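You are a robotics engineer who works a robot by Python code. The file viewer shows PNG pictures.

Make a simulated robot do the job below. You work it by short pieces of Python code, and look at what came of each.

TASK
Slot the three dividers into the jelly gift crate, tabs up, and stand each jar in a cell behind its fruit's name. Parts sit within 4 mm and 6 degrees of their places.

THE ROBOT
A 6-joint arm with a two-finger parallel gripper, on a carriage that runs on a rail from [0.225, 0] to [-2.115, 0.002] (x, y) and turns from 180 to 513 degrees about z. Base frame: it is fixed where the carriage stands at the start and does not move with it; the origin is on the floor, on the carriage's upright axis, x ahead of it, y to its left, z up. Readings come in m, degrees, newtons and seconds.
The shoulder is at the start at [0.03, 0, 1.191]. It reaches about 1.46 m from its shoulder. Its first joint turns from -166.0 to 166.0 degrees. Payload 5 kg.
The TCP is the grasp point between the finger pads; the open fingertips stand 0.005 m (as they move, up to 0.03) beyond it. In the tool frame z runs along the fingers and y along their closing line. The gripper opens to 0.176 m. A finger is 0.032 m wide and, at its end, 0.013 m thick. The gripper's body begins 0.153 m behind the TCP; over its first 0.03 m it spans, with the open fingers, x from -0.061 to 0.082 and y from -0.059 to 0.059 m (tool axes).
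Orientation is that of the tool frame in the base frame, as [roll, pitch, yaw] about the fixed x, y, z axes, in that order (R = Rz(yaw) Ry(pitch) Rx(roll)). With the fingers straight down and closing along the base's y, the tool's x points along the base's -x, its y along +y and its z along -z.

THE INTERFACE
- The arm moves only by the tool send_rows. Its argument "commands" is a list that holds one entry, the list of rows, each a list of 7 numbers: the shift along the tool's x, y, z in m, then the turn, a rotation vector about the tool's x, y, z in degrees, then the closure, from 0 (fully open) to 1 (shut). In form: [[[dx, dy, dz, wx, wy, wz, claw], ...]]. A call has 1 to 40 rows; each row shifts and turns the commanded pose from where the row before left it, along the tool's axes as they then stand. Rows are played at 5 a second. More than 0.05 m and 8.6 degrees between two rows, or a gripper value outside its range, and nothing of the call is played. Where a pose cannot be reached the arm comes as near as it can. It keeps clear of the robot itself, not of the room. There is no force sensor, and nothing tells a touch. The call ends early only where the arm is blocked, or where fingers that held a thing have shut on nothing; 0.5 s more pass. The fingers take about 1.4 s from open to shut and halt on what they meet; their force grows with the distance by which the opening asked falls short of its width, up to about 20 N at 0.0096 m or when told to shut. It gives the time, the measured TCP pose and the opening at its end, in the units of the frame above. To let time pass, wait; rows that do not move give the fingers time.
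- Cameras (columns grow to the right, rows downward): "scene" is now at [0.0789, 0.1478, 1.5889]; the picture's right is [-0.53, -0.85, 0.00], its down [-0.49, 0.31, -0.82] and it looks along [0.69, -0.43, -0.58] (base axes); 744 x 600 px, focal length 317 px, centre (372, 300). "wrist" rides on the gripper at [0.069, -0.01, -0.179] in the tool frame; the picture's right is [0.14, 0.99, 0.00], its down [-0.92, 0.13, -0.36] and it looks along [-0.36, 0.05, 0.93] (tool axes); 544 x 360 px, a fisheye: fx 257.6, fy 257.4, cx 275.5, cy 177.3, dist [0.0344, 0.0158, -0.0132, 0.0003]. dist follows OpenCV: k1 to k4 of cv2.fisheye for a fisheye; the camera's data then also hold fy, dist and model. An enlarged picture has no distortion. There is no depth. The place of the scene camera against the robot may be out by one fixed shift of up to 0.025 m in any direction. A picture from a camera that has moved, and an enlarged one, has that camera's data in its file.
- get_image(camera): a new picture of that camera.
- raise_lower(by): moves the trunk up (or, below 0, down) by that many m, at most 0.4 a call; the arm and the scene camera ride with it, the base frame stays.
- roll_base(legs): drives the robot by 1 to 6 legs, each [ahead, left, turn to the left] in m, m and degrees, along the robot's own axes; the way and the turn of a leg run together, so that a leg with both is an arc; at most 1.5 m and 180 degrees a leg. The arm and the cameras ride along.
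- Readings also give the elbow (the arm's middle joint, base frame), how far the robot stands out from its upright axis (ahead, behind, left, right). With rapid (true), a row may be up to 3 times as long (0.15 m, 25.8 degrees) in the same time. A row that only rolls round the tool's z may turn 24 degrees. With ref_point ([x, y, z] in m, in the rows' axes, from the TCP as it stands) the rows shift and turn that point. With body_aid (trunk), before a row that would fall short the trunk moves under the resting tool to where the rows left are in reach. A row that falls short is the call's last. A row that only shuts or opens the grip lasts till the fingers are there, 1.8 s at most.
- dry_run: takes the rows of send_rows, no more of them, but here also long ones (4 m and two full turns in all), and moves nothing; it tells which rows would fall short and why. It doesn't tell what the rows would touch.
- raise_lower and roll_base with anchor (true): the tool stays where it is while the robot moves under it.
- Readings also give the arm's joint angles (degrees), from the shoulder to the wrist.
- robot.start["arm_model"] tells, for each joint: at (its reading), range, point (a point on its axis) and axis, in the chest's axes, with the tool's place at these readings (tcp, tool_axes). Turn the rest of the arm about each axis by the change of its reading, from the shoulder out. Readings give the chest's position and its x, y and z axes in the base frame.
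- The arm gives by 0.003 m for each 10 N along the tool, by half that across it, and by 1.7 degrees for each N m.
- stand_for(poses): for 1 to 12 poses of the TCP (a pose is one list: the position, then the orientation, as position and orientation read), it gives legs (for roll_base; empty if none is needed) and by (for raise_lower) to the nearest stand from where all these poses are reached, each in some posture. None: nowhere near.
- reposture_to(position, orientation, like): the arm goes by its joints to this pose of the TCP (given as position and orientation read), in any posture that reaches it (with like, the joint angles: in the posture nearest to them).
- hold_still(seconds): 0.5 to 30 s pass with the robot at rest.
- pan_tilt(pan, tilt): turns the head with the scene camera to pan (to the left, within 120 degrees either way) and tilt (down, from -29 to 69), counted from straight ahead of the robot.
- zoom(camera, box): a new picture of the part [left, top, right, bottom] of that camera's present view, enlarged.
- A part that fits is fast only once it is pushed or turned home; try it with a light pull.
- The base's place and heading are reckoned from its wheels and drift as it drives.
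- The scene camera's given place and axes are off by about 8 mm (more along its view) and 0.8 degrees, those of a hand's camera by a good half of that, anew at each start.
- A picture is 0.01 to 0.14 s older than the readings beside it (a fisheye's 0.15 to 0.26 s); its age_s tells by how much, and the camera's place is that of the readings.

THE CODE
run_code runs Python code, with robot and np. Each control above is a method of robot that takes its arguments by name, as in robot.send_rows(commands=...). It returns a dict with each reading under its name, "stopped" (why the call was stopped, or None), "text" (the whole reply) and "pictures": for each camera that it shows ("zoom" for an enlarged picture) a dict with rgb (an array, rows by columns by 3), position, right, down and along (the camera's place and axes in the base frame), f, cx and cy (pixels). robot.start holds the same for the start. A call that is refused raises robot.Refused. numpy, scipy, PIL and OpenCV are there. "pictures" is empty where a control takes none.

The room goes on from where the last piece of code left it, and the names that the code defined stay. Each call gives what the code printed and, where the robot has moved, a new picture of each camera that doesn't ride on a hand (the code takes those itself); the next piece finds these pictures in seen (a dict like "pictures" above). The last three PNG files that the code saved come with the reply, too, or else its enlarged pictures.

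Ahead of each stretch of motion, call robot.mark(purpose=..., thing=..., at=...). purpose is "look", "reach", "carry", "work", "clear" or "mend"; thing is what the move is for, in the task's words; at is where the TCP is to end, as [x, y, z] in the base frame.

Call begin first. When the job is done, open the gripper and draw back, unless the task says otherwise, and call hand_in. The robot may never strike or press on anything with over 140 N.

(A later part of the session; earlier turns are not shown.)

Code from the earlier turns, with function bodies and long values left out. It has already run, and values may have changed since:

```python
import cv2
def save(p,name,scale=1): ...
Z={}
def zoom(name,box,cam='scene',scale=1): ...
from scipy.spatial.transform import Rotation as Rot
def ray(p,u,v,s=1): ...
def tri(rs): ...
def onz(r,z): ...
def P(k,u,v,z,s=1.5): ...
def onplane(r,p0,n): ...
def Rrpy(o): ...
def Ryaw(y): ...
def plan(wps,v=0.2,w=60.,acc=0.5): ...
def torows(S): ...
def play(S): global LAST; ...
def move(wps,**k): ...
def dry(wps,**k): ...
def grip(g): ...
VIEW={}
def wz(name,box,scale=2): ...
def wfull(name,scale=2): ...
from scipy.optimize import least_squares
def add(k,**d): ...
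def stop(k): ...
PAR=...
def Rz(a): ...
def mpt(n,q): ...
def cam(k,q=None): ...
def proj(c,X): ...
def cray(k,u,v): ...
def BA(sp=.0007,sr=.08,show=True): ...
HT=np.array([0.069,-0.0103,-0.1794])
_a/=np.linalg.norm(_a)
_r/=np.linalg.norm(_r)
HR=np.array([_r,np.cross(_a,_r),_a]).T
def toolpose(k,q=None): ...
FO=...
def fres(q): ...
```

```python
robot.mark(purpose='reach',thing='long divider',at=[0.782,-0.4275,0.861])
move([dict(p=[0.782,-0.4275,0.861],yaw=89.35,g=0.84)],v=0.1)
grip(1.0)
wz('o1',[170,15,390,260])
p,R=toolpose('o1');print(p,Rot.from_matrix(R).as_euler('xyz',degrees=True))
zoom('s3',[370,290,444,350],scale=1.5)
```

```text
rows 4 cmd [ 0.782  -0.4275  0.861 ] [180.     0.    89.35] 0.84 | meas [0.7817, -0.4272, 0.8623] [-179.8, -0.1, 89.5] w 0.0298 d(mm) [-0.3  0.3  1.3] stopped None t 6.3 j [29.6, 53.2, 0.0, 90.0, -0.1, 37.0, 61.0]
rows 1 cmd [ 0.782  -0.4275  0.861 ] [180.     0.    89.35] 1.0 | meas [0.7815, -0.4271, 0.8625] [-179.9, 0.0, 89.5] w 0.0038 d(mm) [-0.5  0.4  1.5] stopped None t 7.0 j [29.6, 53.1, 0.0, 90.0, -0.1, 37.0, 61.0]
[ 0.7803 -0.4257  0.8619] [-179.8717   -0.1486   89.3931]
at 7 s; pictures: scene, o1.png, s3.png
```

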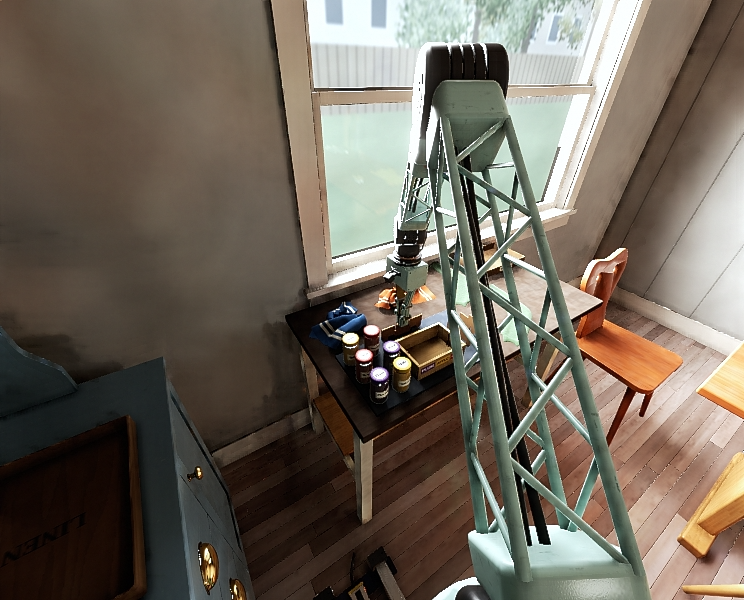

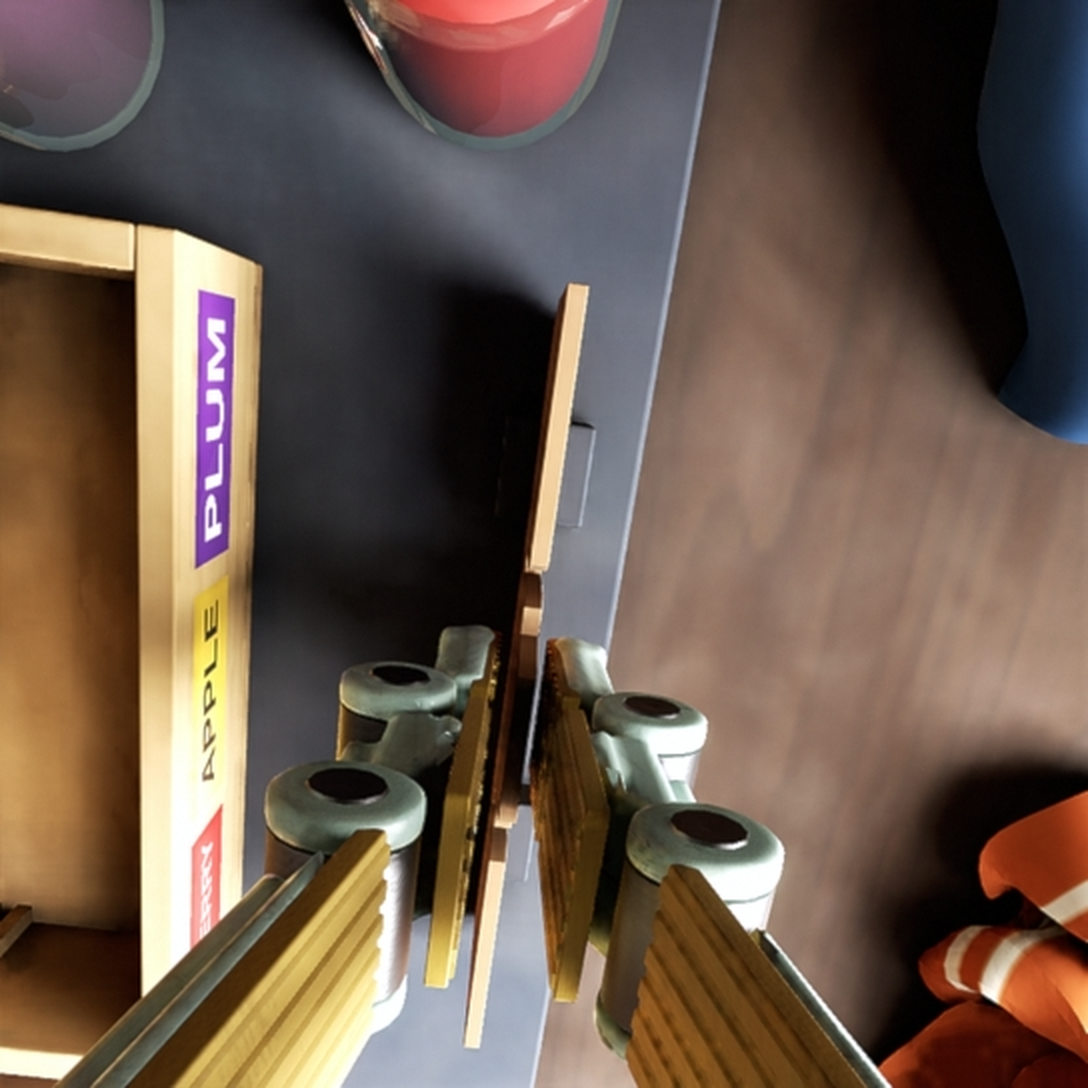

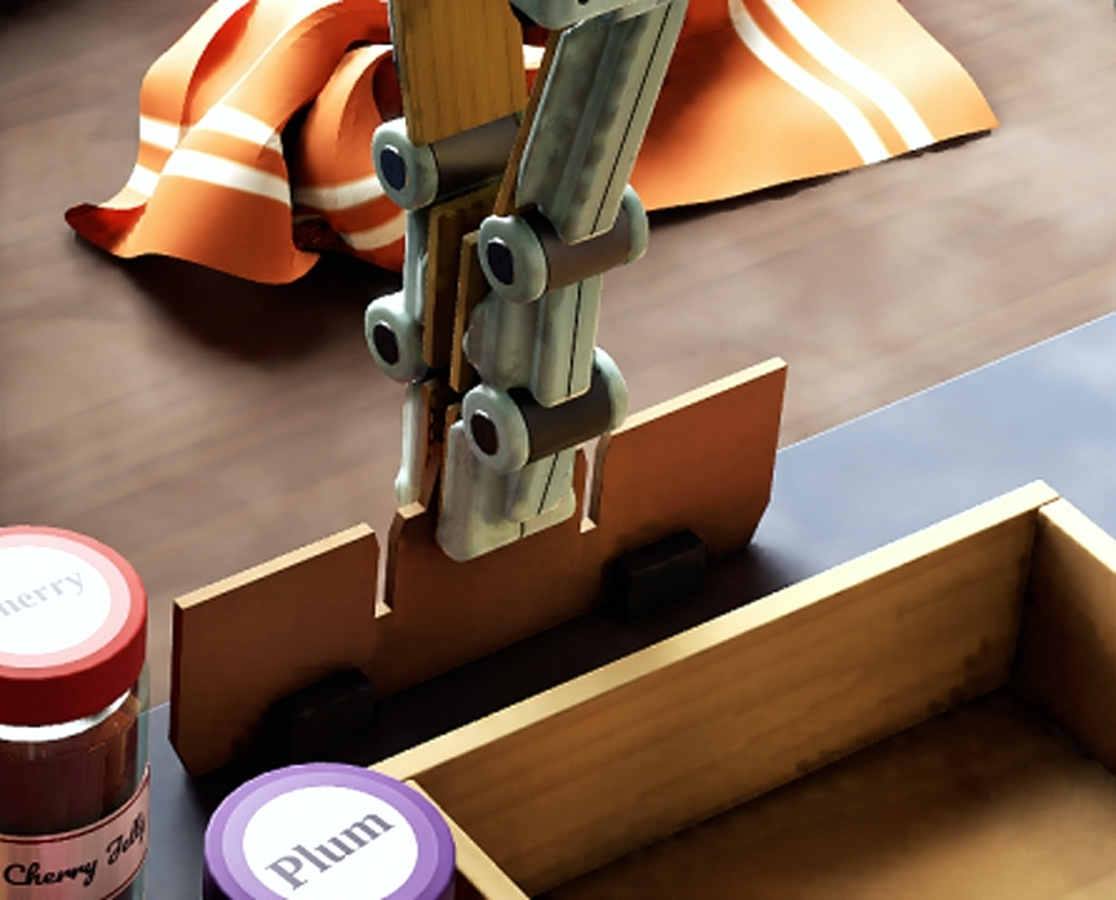

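```python
robot.mark(purpose='carry',thing='long divider',at=[0.6418,-0.436,0.868])
def settle(S,n=1): return np.vstack([S]+[S[-1:]]*n)
play(settle(plan([dict(p=[0.782,-0.4275,0.948],r=0.045,v=0.12),dict(p=[0.6418,-0.4359,0.945],r=0.03,v=0.18),dict(p=[0.6418,-0.4359,0.928],v=0.06)])))
wz('p1',[170,15,390,260])
p,R=toolpose('p1');print(p,Rot.from_matrix(R).as_euler('xyz',degrees=True))
zoom('s4',[390,305,474,377],scale=1.5)
wz('p2',[235,20,345,130])
```

```text
rows 11 cmd [ 0.6418 -0.4359  0.928 ] [180.     0.    89.35] 1.0 | meas [0.6429, -0.4354, 0.9295] [-179.8, -0.1, 89.5] w 0.0038 d(mm) [1.1 0.5 1.5] stopped None t 9.4 j [35.4, 42.3, 0.0, 106.6, -0.1, 31.3, 55.2]
[ 0.6436 -0.4355  0.9271] [-179.8784   -0.144    89.5205]
at 9 s; pictures: scene, p1.png, s4.png, p2.png
```

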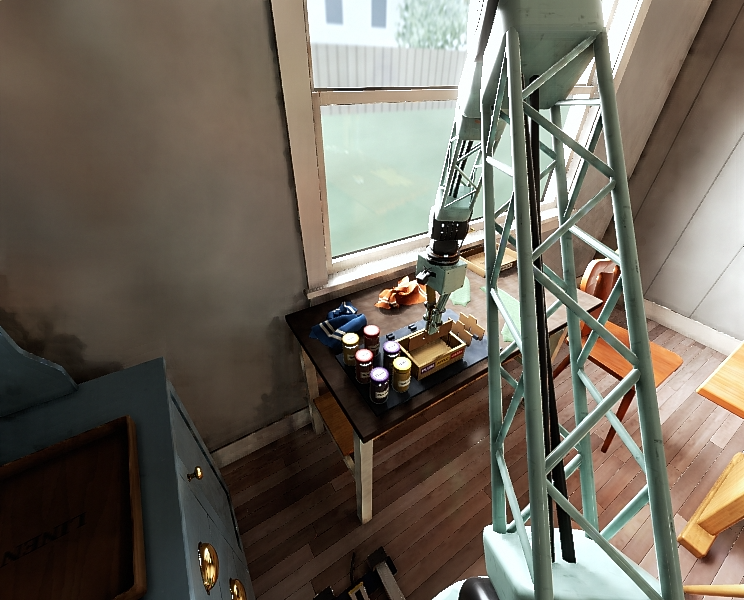

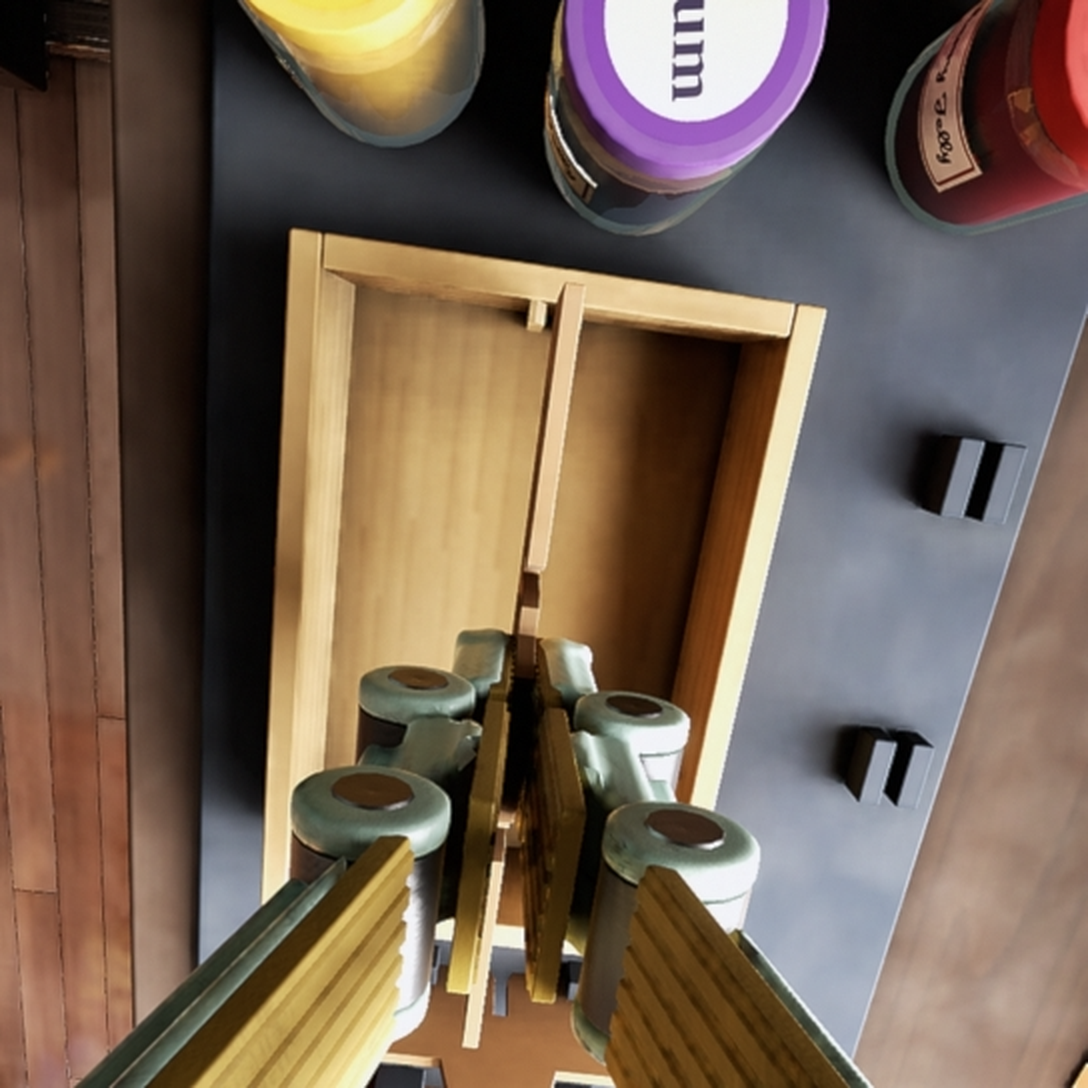

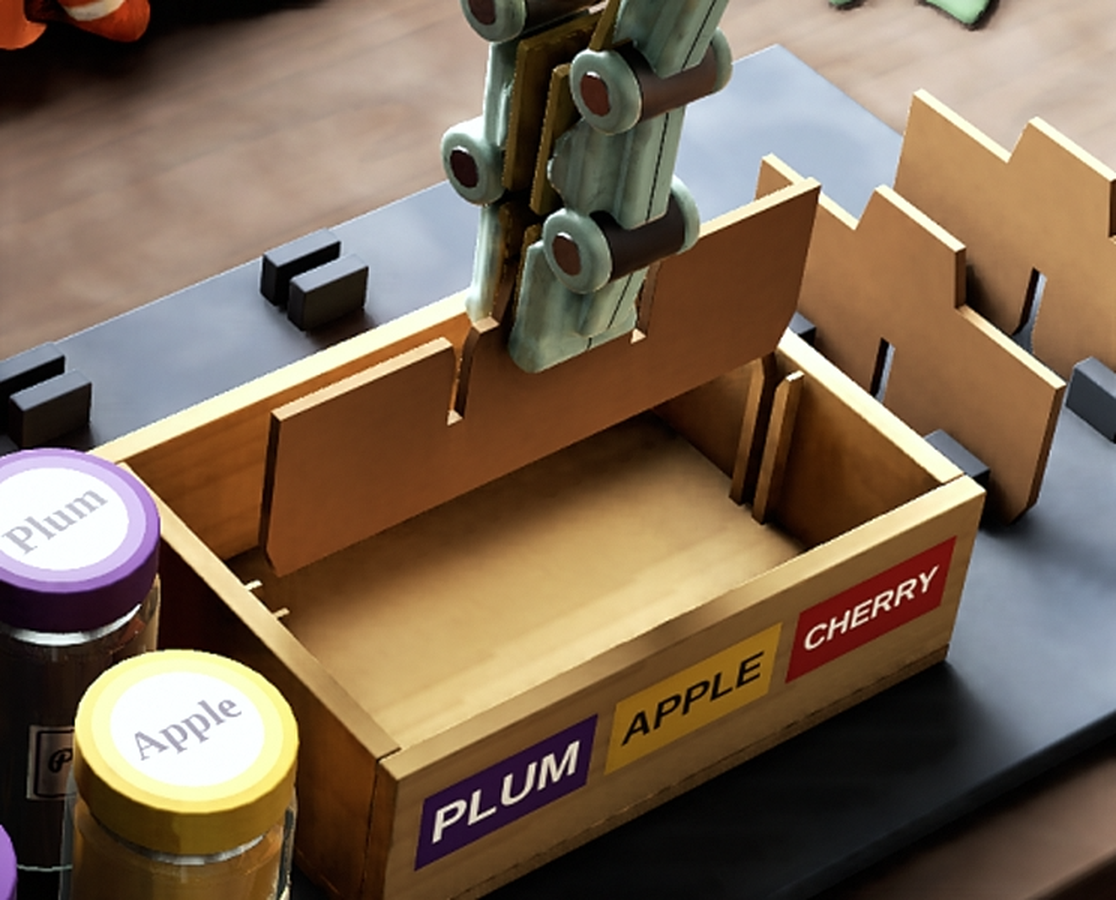

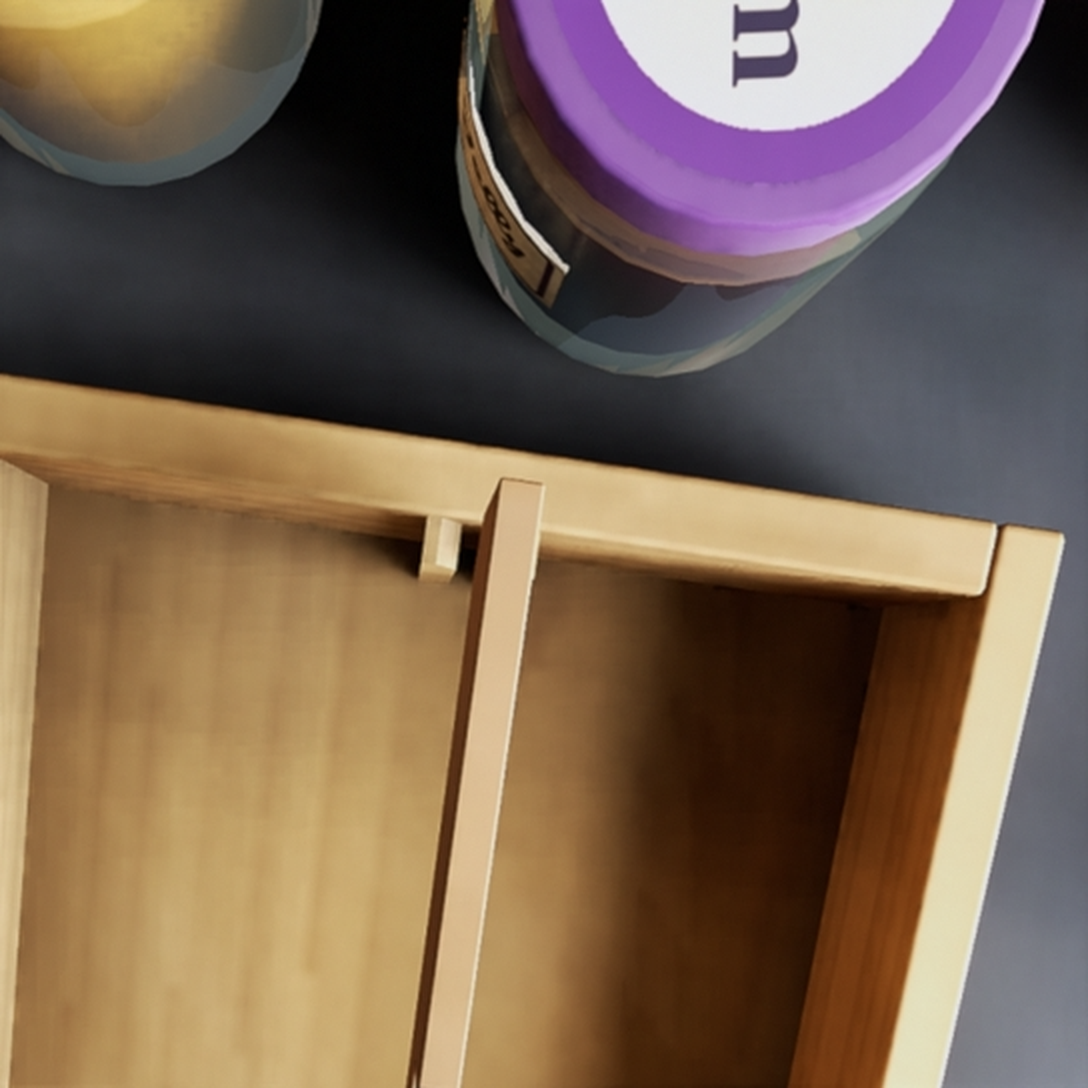

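```python
add('p1',c_o_FP=(290,229),c_o_BP=(827,308),c_i_FP=(323,268),c_i_BP=(790,339),c_f_FP=(356,284))
add('p2',c_o_BP=(1065,533),c_i_BP=(986,598),c_f_FP=(48,485))
add('o1',c_o_BP=(176,229),c_i_BP=(135,273),c_b_BP=(263,266),L_e_PF=(568,283),L_e_PB=(589,286),L_e_CF=(464,1047),L_e_CB=(478,1049))
BA(sp=.001,sr=.08)
def fitpart(o,obs,x0):
    q=dict(PAR);q.update({o+'x':0,o+'y':0,o+'a':0,'z0':0})
    def res(x):
        R=Rot.from_rotvec(x[3:],degrees=True).as_matrix()
        return np.concatenate([(proj(cam(k),np.array([x[:3]+R@mpt(o+'_'+n,q) for n in d]))-np.array(list(d.values()))).ravel() for k,d in obs.items()]+[x[3:5]/2.])
    s=least_squares(res,np.r_[x0,0,0,0],x_scale='jac')
    rel=Rz(-PAR['ca'])@(s.x[:3]-[PAR['cx'],PAR['cy'],PAR['z0']+PAR['tf']])
    print('bottom centre',s.x[:3],'rot',s.x[3:],'rel crate mm',np.round(rel*1000,2),'dyaw',round(s.x[5]-PAR['ca'],2),'res',np.round(s.fun,1));return s.x
fitpart('L',{'p1':dict(e_PF=(565,283),e_PB=(586,286),e_CF=(463,1047),e_CB=(477,1049)),'p2':dict(e_PF=(500,478),e_PB=(545,484)),
's4':dict(e_PF=(281,422),e_PB=(272,412),e_CF=(821,186),e_CB=(812,178),s_PF=(456,421),s_CF=(639,340))},[.642,-.436,.853])
```

```text
z0=0.7870(0.0011) cx=0.6416(0.0005) cy=-0.4362(0.0005) ca=-0.6346(0.1023) Wo=0.0665(0.0001) Lo=0.0974(0.0002) H=0.0617(0.0003) t=0.0077(0.0001) tf=0.0074(0.0005) Lx=0.7815(0.0006) Ly=-0.4278(0.0006) La=-0.6025(0.1115) Ll=0.0887(0.0002) h=0.0559(0.0003) ht=0.0740(0.0003) tt=0.0159(0.0001) tb=0.0199(0.0001) th=0.0036(0.0001) sl=0.0306(0.0002) hs=0.0279(0.0004) sw=0.0026(0.0001) hs2=0.0285(0.0004) S1x=0.6548(0.0005) S1y=-0.5865(0.0006) S1a=-0.6630(0.1275) S2x=0.6542(0.0006) S2y=-0.6466(0.0006) S2a=-0.5952(0.1376) Sl=0.0583(0.0001) sp0=0.0034(0.0020) sr0=-0.1770(0.0685) hp0=0.0029(0.0003) hr0=0.0280(0.0628) sp1=0.0067(0.0015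) sr1=0.0085(0.1059) hp1=-0.0007(0.0004) hr1=-0.2801(0.0697) sp2=0.0294(0.0021) sr2=-0.4045(0.0623) hp2=-0.0051(0.0010) hr2=0.4073(0.0918) vmp0=0.0000(0.0005) vmr0=-0.0270(0.0608) vmp1=-0.0011(0.0005) vmr1=-0.0104(0.0625) vmp2=0.0001(0.0005) vmr2=-0.1489(0.0451) vwp0=0.0001(0.0009) vwr0=0.0740(0.0631) vwp1=0.0006(0.0009) vwr1=0.0863(0.0619) vwp2=-0.0007(0.0007) vwr2=-0.0509(0.0549) f42=0.0309(0.0010) f176=0.0051(0.0007) f114=0.0250(0.0011) fw=0.0157(0.0001) f42w=0.0004(0.0004) f176w=0.0002(0.0007) f114w=0.0010(0.0005) vnp0=-0.0005(0.0006) vnr0=-0.0827(0.0606) vnp1=0.0003(0.0006) vnr1=0.1428(0.0637) vnp2=0.0004(0.0005) vnr2=0.1465(0.0465) vpp0=-0.0004(0.0006) vpr0=0.0098(0.0719) vpp1=0.0012(0.0006) vpr1=-0.0370(0.0728) vpp2=0.0009(0.0006) vpr2=0.0287(0.0586) vop0=0.0007(0.0006) vor0=-0.0027(0.0721) vop1=-0.0009(0.0006) vor1=-0.0126(0.0750) vop2=-0.0008(0.0006) vor2=0.0528(0.0604)
m2 rms 1.41 []
m4 rms 2.56 [('c_o_FP', array([3.3, 0.9])), ('c_i_FP', array([-3.5,  1.9]))]
m3 rms 1.04 []
m1 rms 1.63 []
w4 rms 1.82 [('c_b_FC', array([-3.6, -0. ]))]
w5 rms 1.04 []
c rms 2.58 [('c_b_FP', array([-5. ,  2.1]))]
b rms 1.16 []
a rms 1.35 []
n2 rms 1.59 []
n3 rms 1.42 []
n4 rms 1.02 []
n1 rms 0.63 []
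p1 rms 1.81 [('c_i_FP', array([-3.1,  0. ]))]
p2 rms 1.67 []
o1 rms 1.23 []
bottom centre [ 0.6419 -0.4354  0.8538] rot [ 0.0171  1.1231 -0.6095] rel crate mm [ 0.34  0.8  59.4 ] dyaw 0.03 res [ 0.3  0.2 -1.7  0.1 -2.3 -0.2 -2.1 -0.7  1.   1.2 -3.   1.4 -3.6 -2.4
 -3.6 -0.8 -1.7 -2.  -2.3 -1.2 -1.7  1.8 -0.9  0.9  0.   0.6]
at 9 s; pictures: none, as the robot has not moved
```

```python
def regscene(k,ref,pts,half=28):
    """shift the principal point of scene zoom k so that still things match the start picture ref (pts: pixels in ref at 1.5x)"""
    c=cam(k);r=cam(ref);c['s']=r['s']=1
    K=lambda z:np.array([[z['f'],0,z['cx']],[0,z['f'],z['cy']],[0,0,1]]);M=lambda z:np.array([z['right'],z['down'],z['along']])
    H=K(c)@M(c)@M(r).T@np.linalg.inv(K(r))
    g=lambda z:cv2.cvtColor(np.asarray(z['rgb']).astype(np.uint8),cv2.COLOR_RGB2GRAY).astype(np.float32)
    a=cv2.warpPerspective(g(r),H,(744,600));b=g(c);out=[]
    for u,v in pts:
        x=H@[u/1.5,v/1.5,1];x=np.round(x[:2]/x[2]).astype(int)
        T=a[x[1]-half:x[1]+half,x[0]-half:x[0]+half];S=b[x[1]-half-6:x[1]+half+6,x[0]-half-6:x[0]+half+6]
        m=cv2.matchTemplate(S,T,cv2.TM_CCOEFF_NORMED);j,i=np.unravel_index(m.argmax(),m.shape)
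        f=lambda l,c_,r_:0.5*(l-r_)/(l-2*c_+r_)
        out.append([i-6+f(*m[j,i-1:i+2]),j-6+f(*m[j-1:j+2,i]),m.max()])
    out=np.array(out);d=np.median(out[:,:2],axis=0);print('shift',out.round(2).tolist());Z[k]['cx']+=d[0];Z[k]['cy']+=d[1]
regscene('s4','c',[(510,600),(690,510),(870,420)])
print({a:b for a,b in Z['s4'].items() if a!='rgb'})
x=fitpart('L',{'p1':dict(e_PF=(565,283),e_PB=(586,286),e_CF=(463,1047),e_CB=(477,1049)),'p2':dict(e_PF=(500,478),e_PB=(545,484)),
's4':dict(e_PF=(281,422),e_PB=(272,412),e_CF=(821,186),e_CB=(812,178),s_PF=(456,421),s_CF=(639,340))},[.642,-.436,.853])
R=Rot.from_rotvec(x[3:],degrees=True).as_matrix()
print(proj(cam('p2'),x[:3]+R@[-.0018,.0887,.008]), 'seen (483,515)')
def C2B(l): return np.array([PAR['cx'],PAR['cy'],PAR['z0']])+Rz(PAR['ca'])@np.array(l,float)
def B2C(p): return Rz(-PAR['ca'])@(np.array(p)-[PAR['cx'],PAR['cy'],PAR['z0']])
print('front face bottom',B2C(onz(cray('p2',483,515),x[2]+.008)))
print('guide tops',B2C(tri([cray('m3',637,222),cray('c',789,190)])[0]),B2C(tri([cray('m3',703,263),cray('c',758,165)])[0]))
print('guide feet',[B2C(onz(cray('m3',*q),PAR['z0']+PAR['tf'])) for q in [(662,134),(679,144),(704,160),(721,170)]])
```

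```text
shift [[0.06, -0.05, 1.0], [0.05, -0.03, 0.99], [0.05, -0.08, 0.99]]
{'position': array([0.0789, 0.1479, 1.5889]), 'right': array([-0.5323, -0.8465,  0.    ]), 'down': array([-0.4893,  0.3076, -0.8161]), 'along': array([ 0.6908, -0.4344, -0.578 ]), 'f': 2642.7, 'cx': np.float64(-127.94538221508265), 'cy': np.float64(-41.751886778324845), 'age_s': 0.127}
bottom centre [ 0.6419 -0.4354  0.8538] rot [ 0.013   1.0988 -0.6088] rel crate mm [ 0.37  0.8  59.38] dyaw 0.03 res [ 0.3  0.2 -1.7  0.1 -2.2 -0.2 -2.  -0.8  1.   1.2 -3.   1.4 -3.6 -2.4
 -3.5 -0.8 -1.6 -2.  -2.3 -1.2 -1.7  1.8 -0.9  0.8  0.   0.5]
[[475.63   514.7444]] seen (483,515)
front face bottom [-0.0005  0.0896  0.0748]
guide tops [-0.0066 -0.0842  0.0613] [ 0.0059 -0.0845  0.0607]
guide feet [array([-0.0066, -0.0845,  0.0074]), array([-0.003 , -0.0844,  0.0074]), array([ 0.0025, -0.0844,  0.0074]), array([ 0.0062, -0.0843,  0.0074])]
at 9 s; pictures: none, as the robot has not moved
```

```python
robot.mark(purpose='carry',thing='long divider',at=[0.6407,-0.4365,0.866])
play(settle(plan([dict(p=[0.6407,-0.4365,0.922],r=0.003,v=0.03),dict(p=[0.6407,-0.4365,0.908],r=0.002,v=0.03),dict(p=[0.6407,-0.4365,0.875],r=0.002,v=0.05),dict(p=[0.6407,-0.4365,0.866],v=0.025)])))
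wz('q1',[150,0,430,280])
p,R=toolpose('q1');print(p,Rot.from_matrix(R).as_euler('xyz',degrees=True))
zoom('s5',[390,305,474,377],scale=1.5)
```

```text
rows 10 cmd [ 0.6407 -0.4365  0.866 ] [180.     0.    89.35] 1.0 | meas [0.6395, -0.4361, 0.8682] [179.9, 0.1, 89.5] w 0.0038 d(mm) [-1.2  0.4  2.2] stopped None t 11.6 j [35.6, 46.6, 0.0, 107.5, -0.1, 25.7, 54.9]
[ 0.6387 -0.4358  0.868 ] [179.8665  -0.055   89.3691]
at 12 s; pictures: scene, q1.png, s5.png
```

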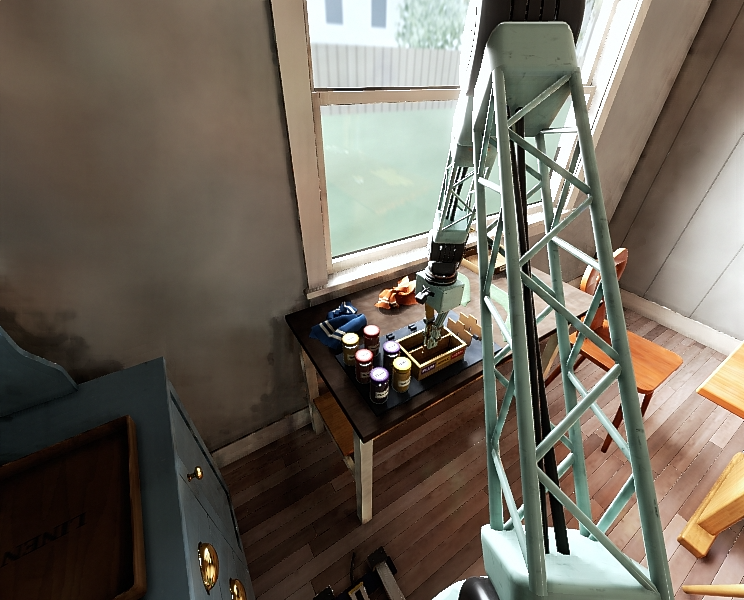

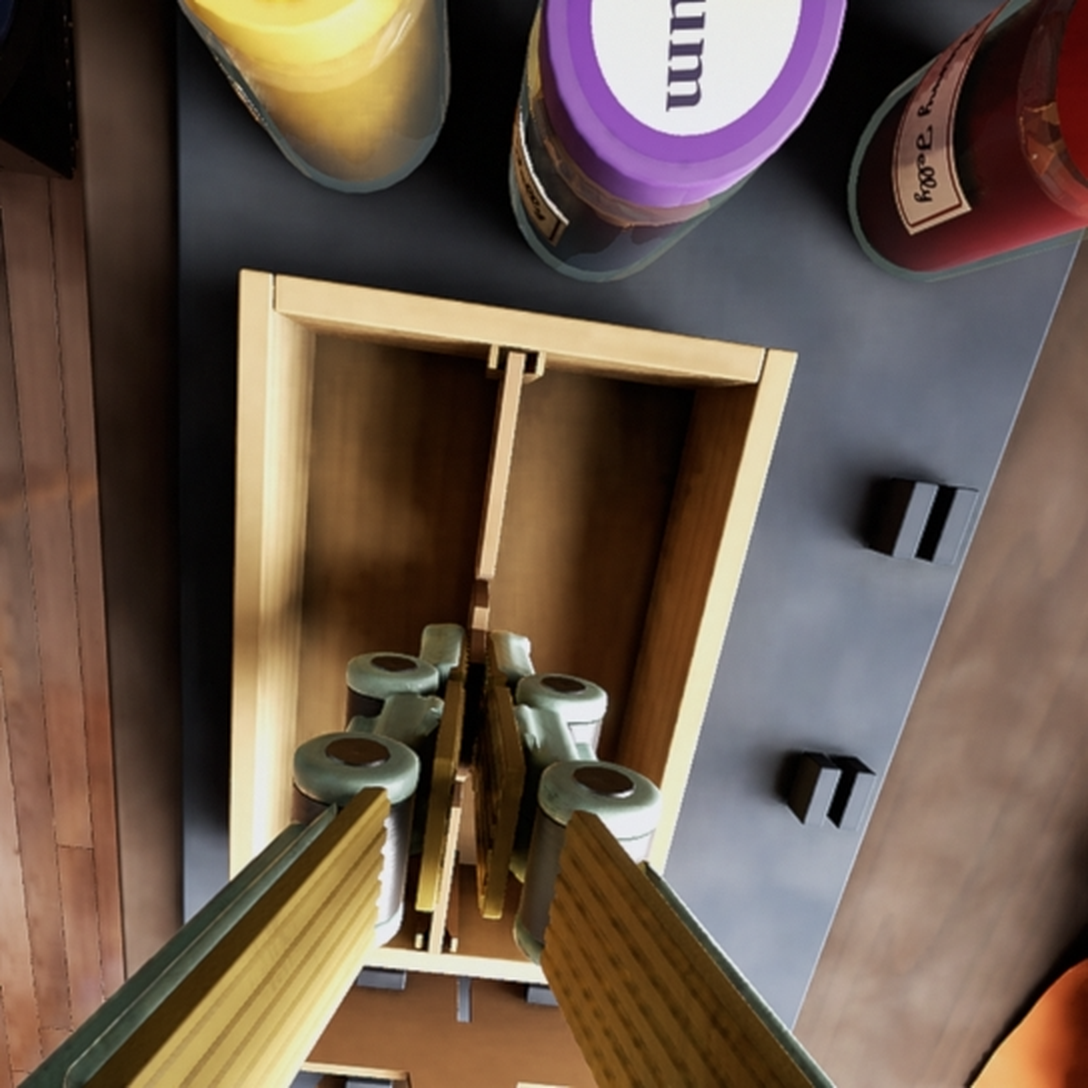

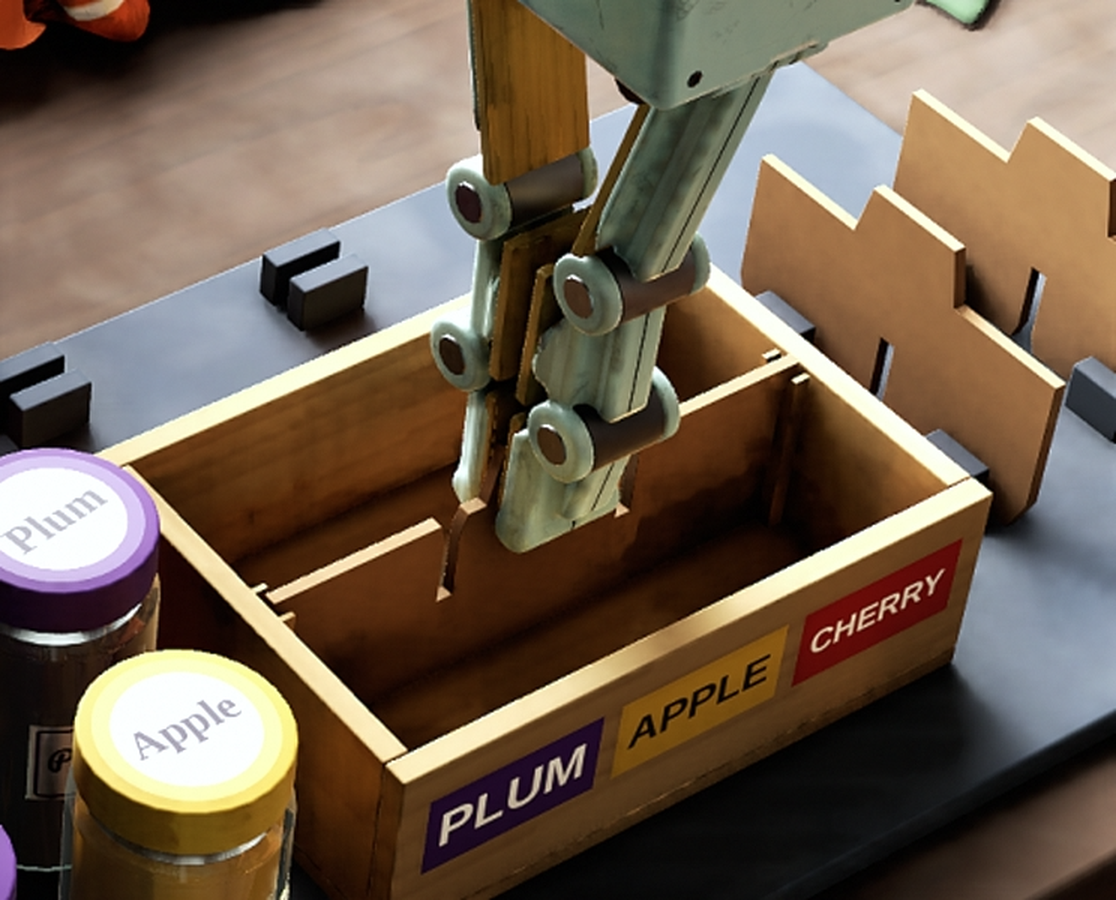

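```python
x=fitpart('L',{'q1':dict(e_PF=(509,351),e_PB=(526,353),e_CF=(428,951),e_CB=(440,952)),
's5':dict(e_PF=(273,604),e_PB=(265,595),e_CF=(800,361),e_CB=(791,353),s_PF=(444,598),s_CF=(622,514))},[.642,-.436,.795])
def fitcrate(obs,setit=True):
    q=dict(PAR)
    def res(x):
        q.update(cx=x[0],cy=x[1],ca=x[2])
        return np.concatenate([(proj(cam(k),np.array([mpt('c_'+n,q) for n in d]))-np.array(list(d.values()))).ravel() for k,d in obs.items()])
    s=least_squares(res,[PAR['cx'],PAR['cy'],PAR['ca']],x_scale='jac');print('crate',s.x,np.round(s.fun,1))
    if setit: PAR.update(cx=s.x[0],cy=s.x[1],ca=s.x[2])
PAR0=dict(PAR)
fitcrate({'q1':dict(o_FP=(240,269),o_BP=(798,353),i_FP=(274,309),i_BP=(759,384))},False)
def track(k,pts=None,ref='c',half=22,S_=14):
    """crate shift from template matching in the scene camera"""
    c=cam(k);r=cam(ref,PAR0)
    K=lambda z:np.array([[z['f'],0,z['cx']],[0,z['f'],z['cy']],[0,0,1]]);M=lambda z:np.array([z['right'],z['down'],z['along']])
    H=K(c)@M(c)@M(r).T@np.linalg.inv(K(r))
    g=lambda z:cv2.cvtColor(np.asarray(z['rgb']).astype(np.uint8),cv2.COLOR_RGB2GRAY).astype(np.float32)
    a=cv2.warpPerspective(g(r),H,(744,600));b=g(c);L=[];U=[]
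    c0=np.array([PAR0['cx'],PAR0['cy'],PAR0['z0']]);R0=Rz(PAR0['ca']);c['s']=1
    for u,v in [(460,630),(540,590),(650,535),(730,490),(830,442),(905,405)]:
        l=R0.T@(onplane(ray(r,u,v,1.5),c0+R0@[-PAR0['Wo'],0,0],R0[:,0])-c0)
        x=H@[(u+.5)/1.5-.5,(v+.5)/1.5-.5,1];xf=x[:2]/x[2];x=np.round(xf).astype(int)
        y=np.round(proj(c,C2B(l))[0]).astype(int)
        try:
            T=a[x[1]-half:x[1]+half,x[0]-half:x[0]+half];S=b[y[1]-half-S_:y[1]+half+S_,y[0]-half-S_:y[0]+half+S_]
            m=cv2.matchTemplate(S,T,cv2.TM_CCOEFF_NORMED);j,i=np.unravel_index(m.argmax(),m.shape)
            f=lambda l,c_,r_:0.5*(l-r_)/(l-2*c_+r_)
            if m.max()>0.9: U.append(xf+(y-x)+[i-S_+f(*m[j,i-1:i+2]),j-S_+f(*m[j-1:j+2,i])]);L.append(l)
        except Exception as e: pass
    if len(L)<2: print('crate labels hidden');return None
    L=np.array(L);U=np.array(U)
    s=least_squares(lambda x:(proj(c,L@Rz(x[2]).T+[x[0],x[1],PAR0['z0']])-U).ravel(),[PAR['cx'],PAR['cy'],PAR['ca']],x_scale='jac')
    print('crate by scene',s.x,len(L),'max res',np.abs(s.fun).max().round(2));return s.x
x=track('s5');PAR.update(cx=x[0],cy=x[1],ca=x[2])
```

```text
bottom centre [ 0.6389 -0.4366  0.7942] rot [-0.0615 -0.2298 -0.6528] rel crate mm [-2.66 -0.47 -0.18] dyaw -0.02 res [ 1.  -0.5 -1.  -0.3  0.8  2.1 -0.1  2.3  0.3 -0.1 -0.3  0.  -0.3  1.1
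 -0.6  1.4 -0.5  0.1  0.1  0.3 -0.  -0.1]
crate [ 0.6387 -0.4364 -0.8606] [ 2.5 -0.8 -1.2  0.1  0.4  1.1 -1.9 -1.1]
crate by scene [ 0.6399 -0.4369 -0.6145] 6 max res 0.47
at 12 s; pictures: none, as the robot has not moved
```

```python
robot.mark(purpose='clear',thing='long divider',at=[0.6407,-0.4365,0.92])
grip(0.85)
S=plan([dict(p=[0.6407,-0.4365,0.928],r=0.02,v=0.12),dict(p=[0.6778,-0.5868,0.925],yaw=179.3,g=0.84,r=0.02,v=0.15),dict(p=[0.6778,-0.5868,0.864],v=0.1)])
print(np.round(S,3))
k=int(np.argmax(S[:,2]>0.905))+1
robot.mark(purpose='reach',thing='first short divider',at=[0.6778,-0.5868,0.864])
play(S)
wz('r1',[150,0,430,280])
zoom('s6',[410,290,494,362],scale=1.5)
```

```text
rows 1 cmd [ 0.6407 -0.4365  0.866 ] [180.     0.    89.35] 0.85 | meas [0.6385, -0.4367, 0.8669] [179.8, 0.1, 89.5] w 0.0259 d(mm) [-2.2 -0.2  0.9] stopped None t 12.4 j [35.6, 46.7, 0.0, 107.6, 0.0, 25.5, 54.8]
[[  0.641  -0.436   0.876 180.      0.     89.35    0.85 ]
 [  0.641  -0.436   0.898 180.      0.     89.35    0.85 ]
 [  0.641  -0.44    0.921 180.      0.     91.253   0.85 ]
 [  0.645  -0.452   0.927 180.      0.     98.813   0.849]
 [  0.648  -0.465   0.927 180.      0.    106.379   0.848]
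 [  0.651  -0.478   0.927 180.      0.    113.948   0.847]
 [  0.654  -0.49    0.927 180.      0.    121.516   0.846]
 [  0.657  -0.503   0.927 180.      0.    129.085   0.846]
 [  0.66   -0.516   0.926 180.      0.    136.653   0.845]
 [  0.663  -0.528   0.926 180.      0.    144.221   0.844]
 [  0.666  -0.541   0.926 180.      0.    151.79    0.843]
 [  0.67   -0.553   0.926 180.      0.    159.358   0.842]
 [  0.673  -0.566   0.925 180.      0.    166.927   0.841]
 [  0.676  -0.579   0.923 180.      0.    174.507   0.841]
 [  0.678  -0.587   0.906 180.      0.    179.296   0.84 ]
 [  0.678  -0.587   0.887 180.      0.    179.3     0.84 ]
 [  0.678  -0.587   0.87  180.      0.    179.3     0.84 ]
 [  0.678  -0.587   0.864 180.      0.    179.3     0.84 ]]
rows 18 cmd [ 0.6778 -0.5868  0.864 ] [180.    0.  179.3] 0.84 | meas [0.6785, -0.5886, 0.8636] [179.8, 0.1, 179.3] w 0.0288 d(mm) [ 0.7 -1.8 -0.4] stopped None t 16.4 j [42.2, 53.6, 0.0, 88.4, 0.3, 38.0, -41.7]
at 16 s; pictures: scene, r1.png, s6.png
```

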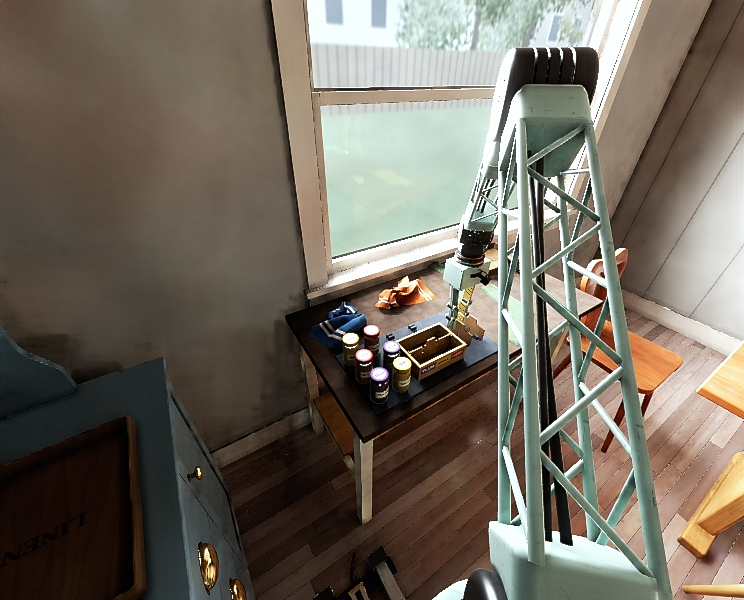

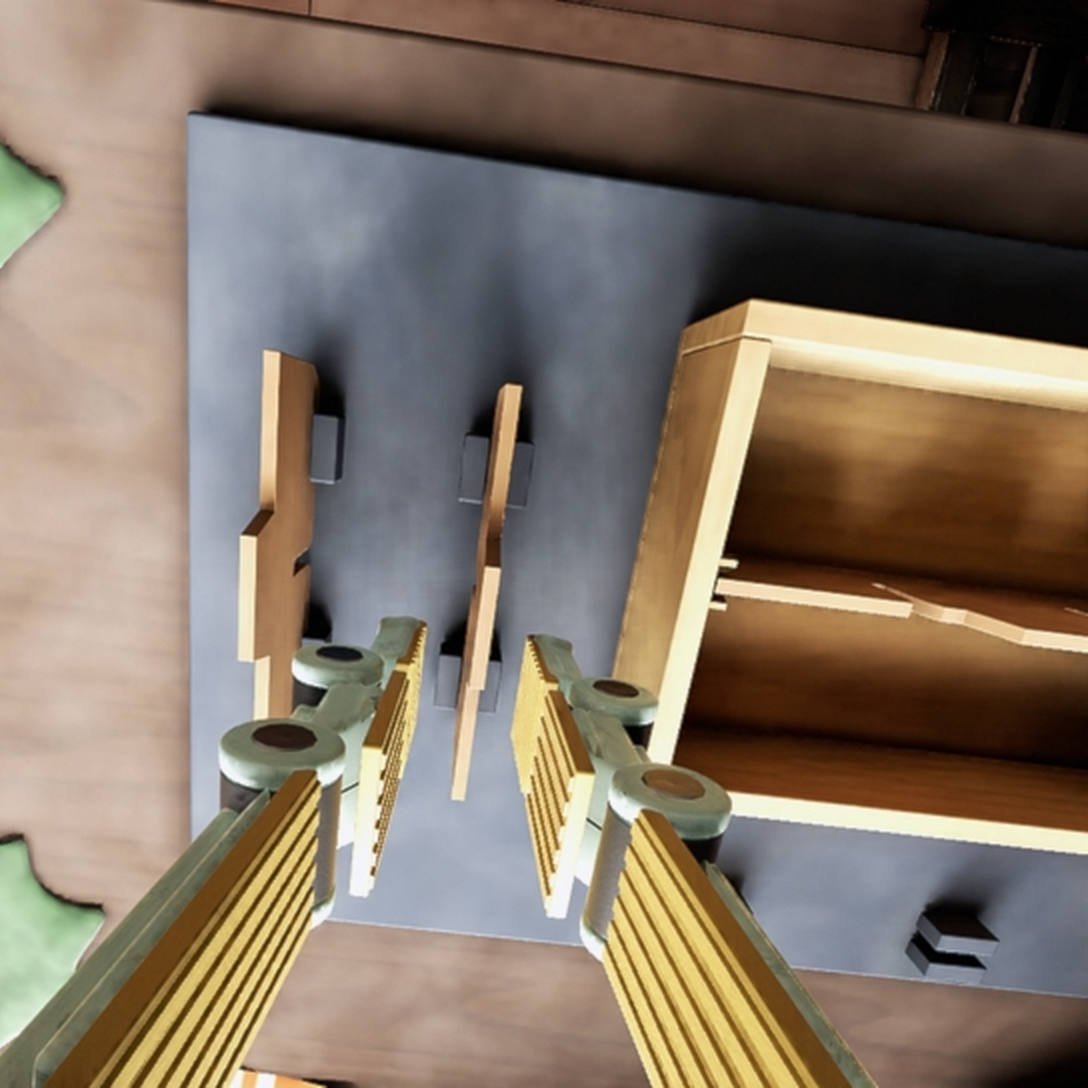

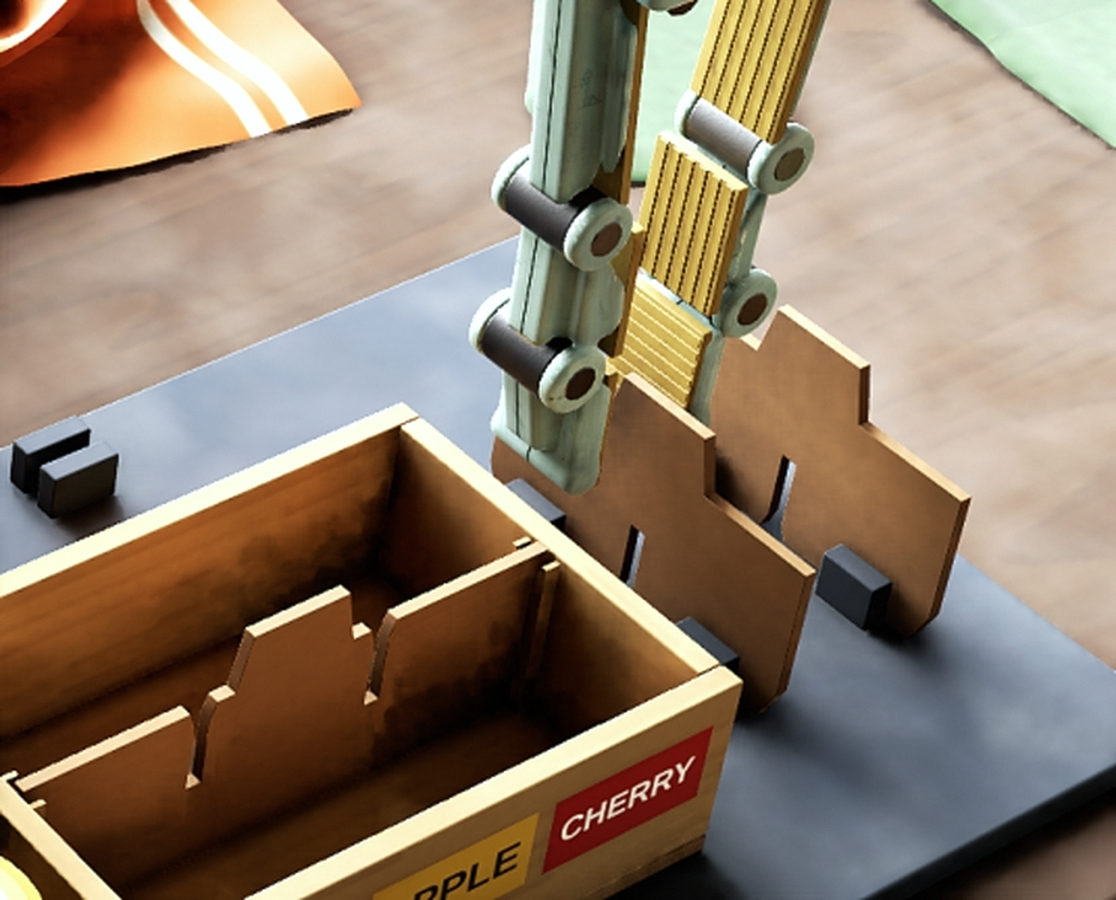

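```python
def regview(k,d,ks=None):
    """register a wrist stop on known points; d: {picture:{point:pixel}}"""
    s=stop(k);q=dict(PAR);names=[f'v{s}p{i}' for i in range(3)]+[f'v{s}r{i}' for i in range(3)]
    def res(x):
        q.update(zip(names,x))
        return np.concatenate([(proj(cam(kk,q),np.array([mpt(n,q) for n in dd]))-np.array(list(dd.values()))).ravel()/1.3 for kk,dd in d.items()]+[x[:3]/.001,x[3:]/.08])
    r=least_squares(res,np.zeros(6),x_scale='jac');PAR.update(zip(names,r.x))
    p,R=toolpose(k,PAR);print('view',r.x,'res',np.round(r.fun[:-6]*1.3,1),'\n tcp',p,'-cmd mm',np.round((p-VIEW[k]['p'])*1000,1),Rot.from_matrix(R).as_euler('xyz',degrees=True));return p,R
p,R=regview('r1',{'r1':dict(S1_e_FC=(505,383),S1_e_FP=(522,386),S1_t_FC=(485,566),S1_t_FP=(501,568),S1_e_BC=(451,799),S1_e_BP=(464,800),S2_e_FC=(264,350),S2_e_FP=(281,352),S2_t_FC=(240,534),S2_t_FP=(257,536),S2_t_BC=(239,660),S2_t_BP=(254,661))})
print(R.T@(np.array([PAR['S1x'],PAR['S1y'],PAR['z0']])-p))
zoom('s7',[390,320,474,392],scale=1.5);x=track('s7');PAR.update(cx=x[0],cy=x[1],ca=x[2])
xl=fitpart('L',{'s6':dict(e_PF=(21,790),e_CF=(549,549),e_CB=(540,541),t_PF=(253,636),t_PB=(245,628),t_CF=(350,593),t_CB=(342,585)),'r1':dict(e_CF=(720,578),e_CB=(715,593),t_CF=(1024,627),t_CB=(1019,643))},[.64,-.437,.795])
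```

```text
view [ 0.0003 -0.001   0.0029 -0.0298 -0.0046  0.0226] res [ 2.4  0.5 -0.2 -0.5  0.9  0.  -0.5 -0.1  1.5 -0.5  0.4 -0.1  0.2 -0.3
 -1.9 -0.2  0.5  0.8 -1.5  0.7 -0.5 -0.4 -1.3  0.3] 
 tcp [ 0.6774 -0.5877  0.8659] -cmd mm [-0.4 -0.9  1.9] [179.7757  -0.0614 179.1477]
[0.0226 0.0006 0.0789]
crate by scene [ 0.6399 -0.437  -0.6009] 6 max res 0.27
bottom centre [ 0.6418 -0.4383  0.7923] rot [-0.4368 -1.2708 -1.1031] rel crate mm [ 1.98 -1.27 -2.08] dyaw -0.5 res [-0.7  0.2  0.3  0.1  0.2  0.2  1.5  0.9  0.6  0.4  0.3  0.8 -0.7  0.5
 -2.8  0.2 -1.1 -1.2  2.   3.   1.4  1.2 -0.2 -0.6]
at 16 s; pictures: s7.png
```

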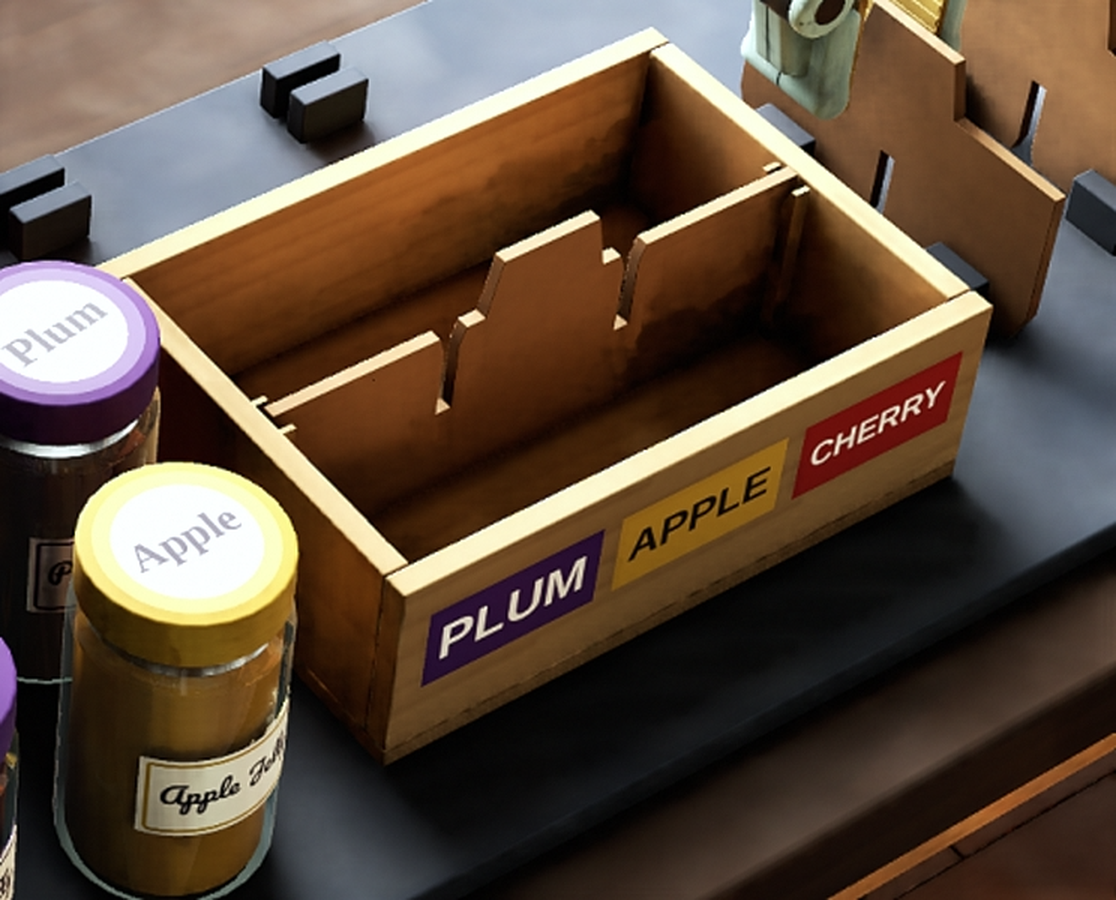

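```python
grip(1.0)
T=C2B([0.0226,-0.0306,0]);print(T)
robot.mark(purpose='carry',thing='first short divider',at=[float(T[0]),float(T[1]),0.871])
play(settle(plan([dict(p=[0.6778,-0.5868,0.952],r=0.03,v=0.12),dict(p=[T[0],T[1],0.950],r=0.025,v=0.16),dict(p=[T[0],T[1],0.932],v=0.06)])))
wz('t1',[150,0,430,280])
p,R=toolpose('t1');print(p,Rot.from_matrix(R).as_euler('xyz',degrees=True))
zoom('s8',[390,305,474,377],scale=1.5)
wz('t2',[220,40,360,180])
```

```text
rows 1 cmd [ 0.6778 -0.5868  0.864 ] [180.    0.  179.3] 1.0 | meas [0.6775, -0.5874, 0.8658] [179.9, 0.1, 179.3] w 0.004 d(mm) [-0.3 -0.6  1.8] stopped None t 17.2 j [42.2, 53.5, 0.0, 88.4, 0.3, 38.1, -41.6]
[ 0.6621 -0.4679  0.787 ]
rows 11 cmd [ 0.6621 -0.4679  0.932 ] [180.    0.  179.3] 1.0 | meas [0.662, -0.4674, 0.9328] [179.9, 0.1, 179.3] w 0.004 d(mm) [-0.1  0.5  0.8] stopped None t 19.8 j [36.6, 43.9, 0.0, 101.7, 0.3, 34.4, -36.0]
[ 0.6607 -0.4666  0.9331] [179.8283   0.0259 179.1689]
at 20 s; pictures: scene, t1.png, s8.png, t2.png
```

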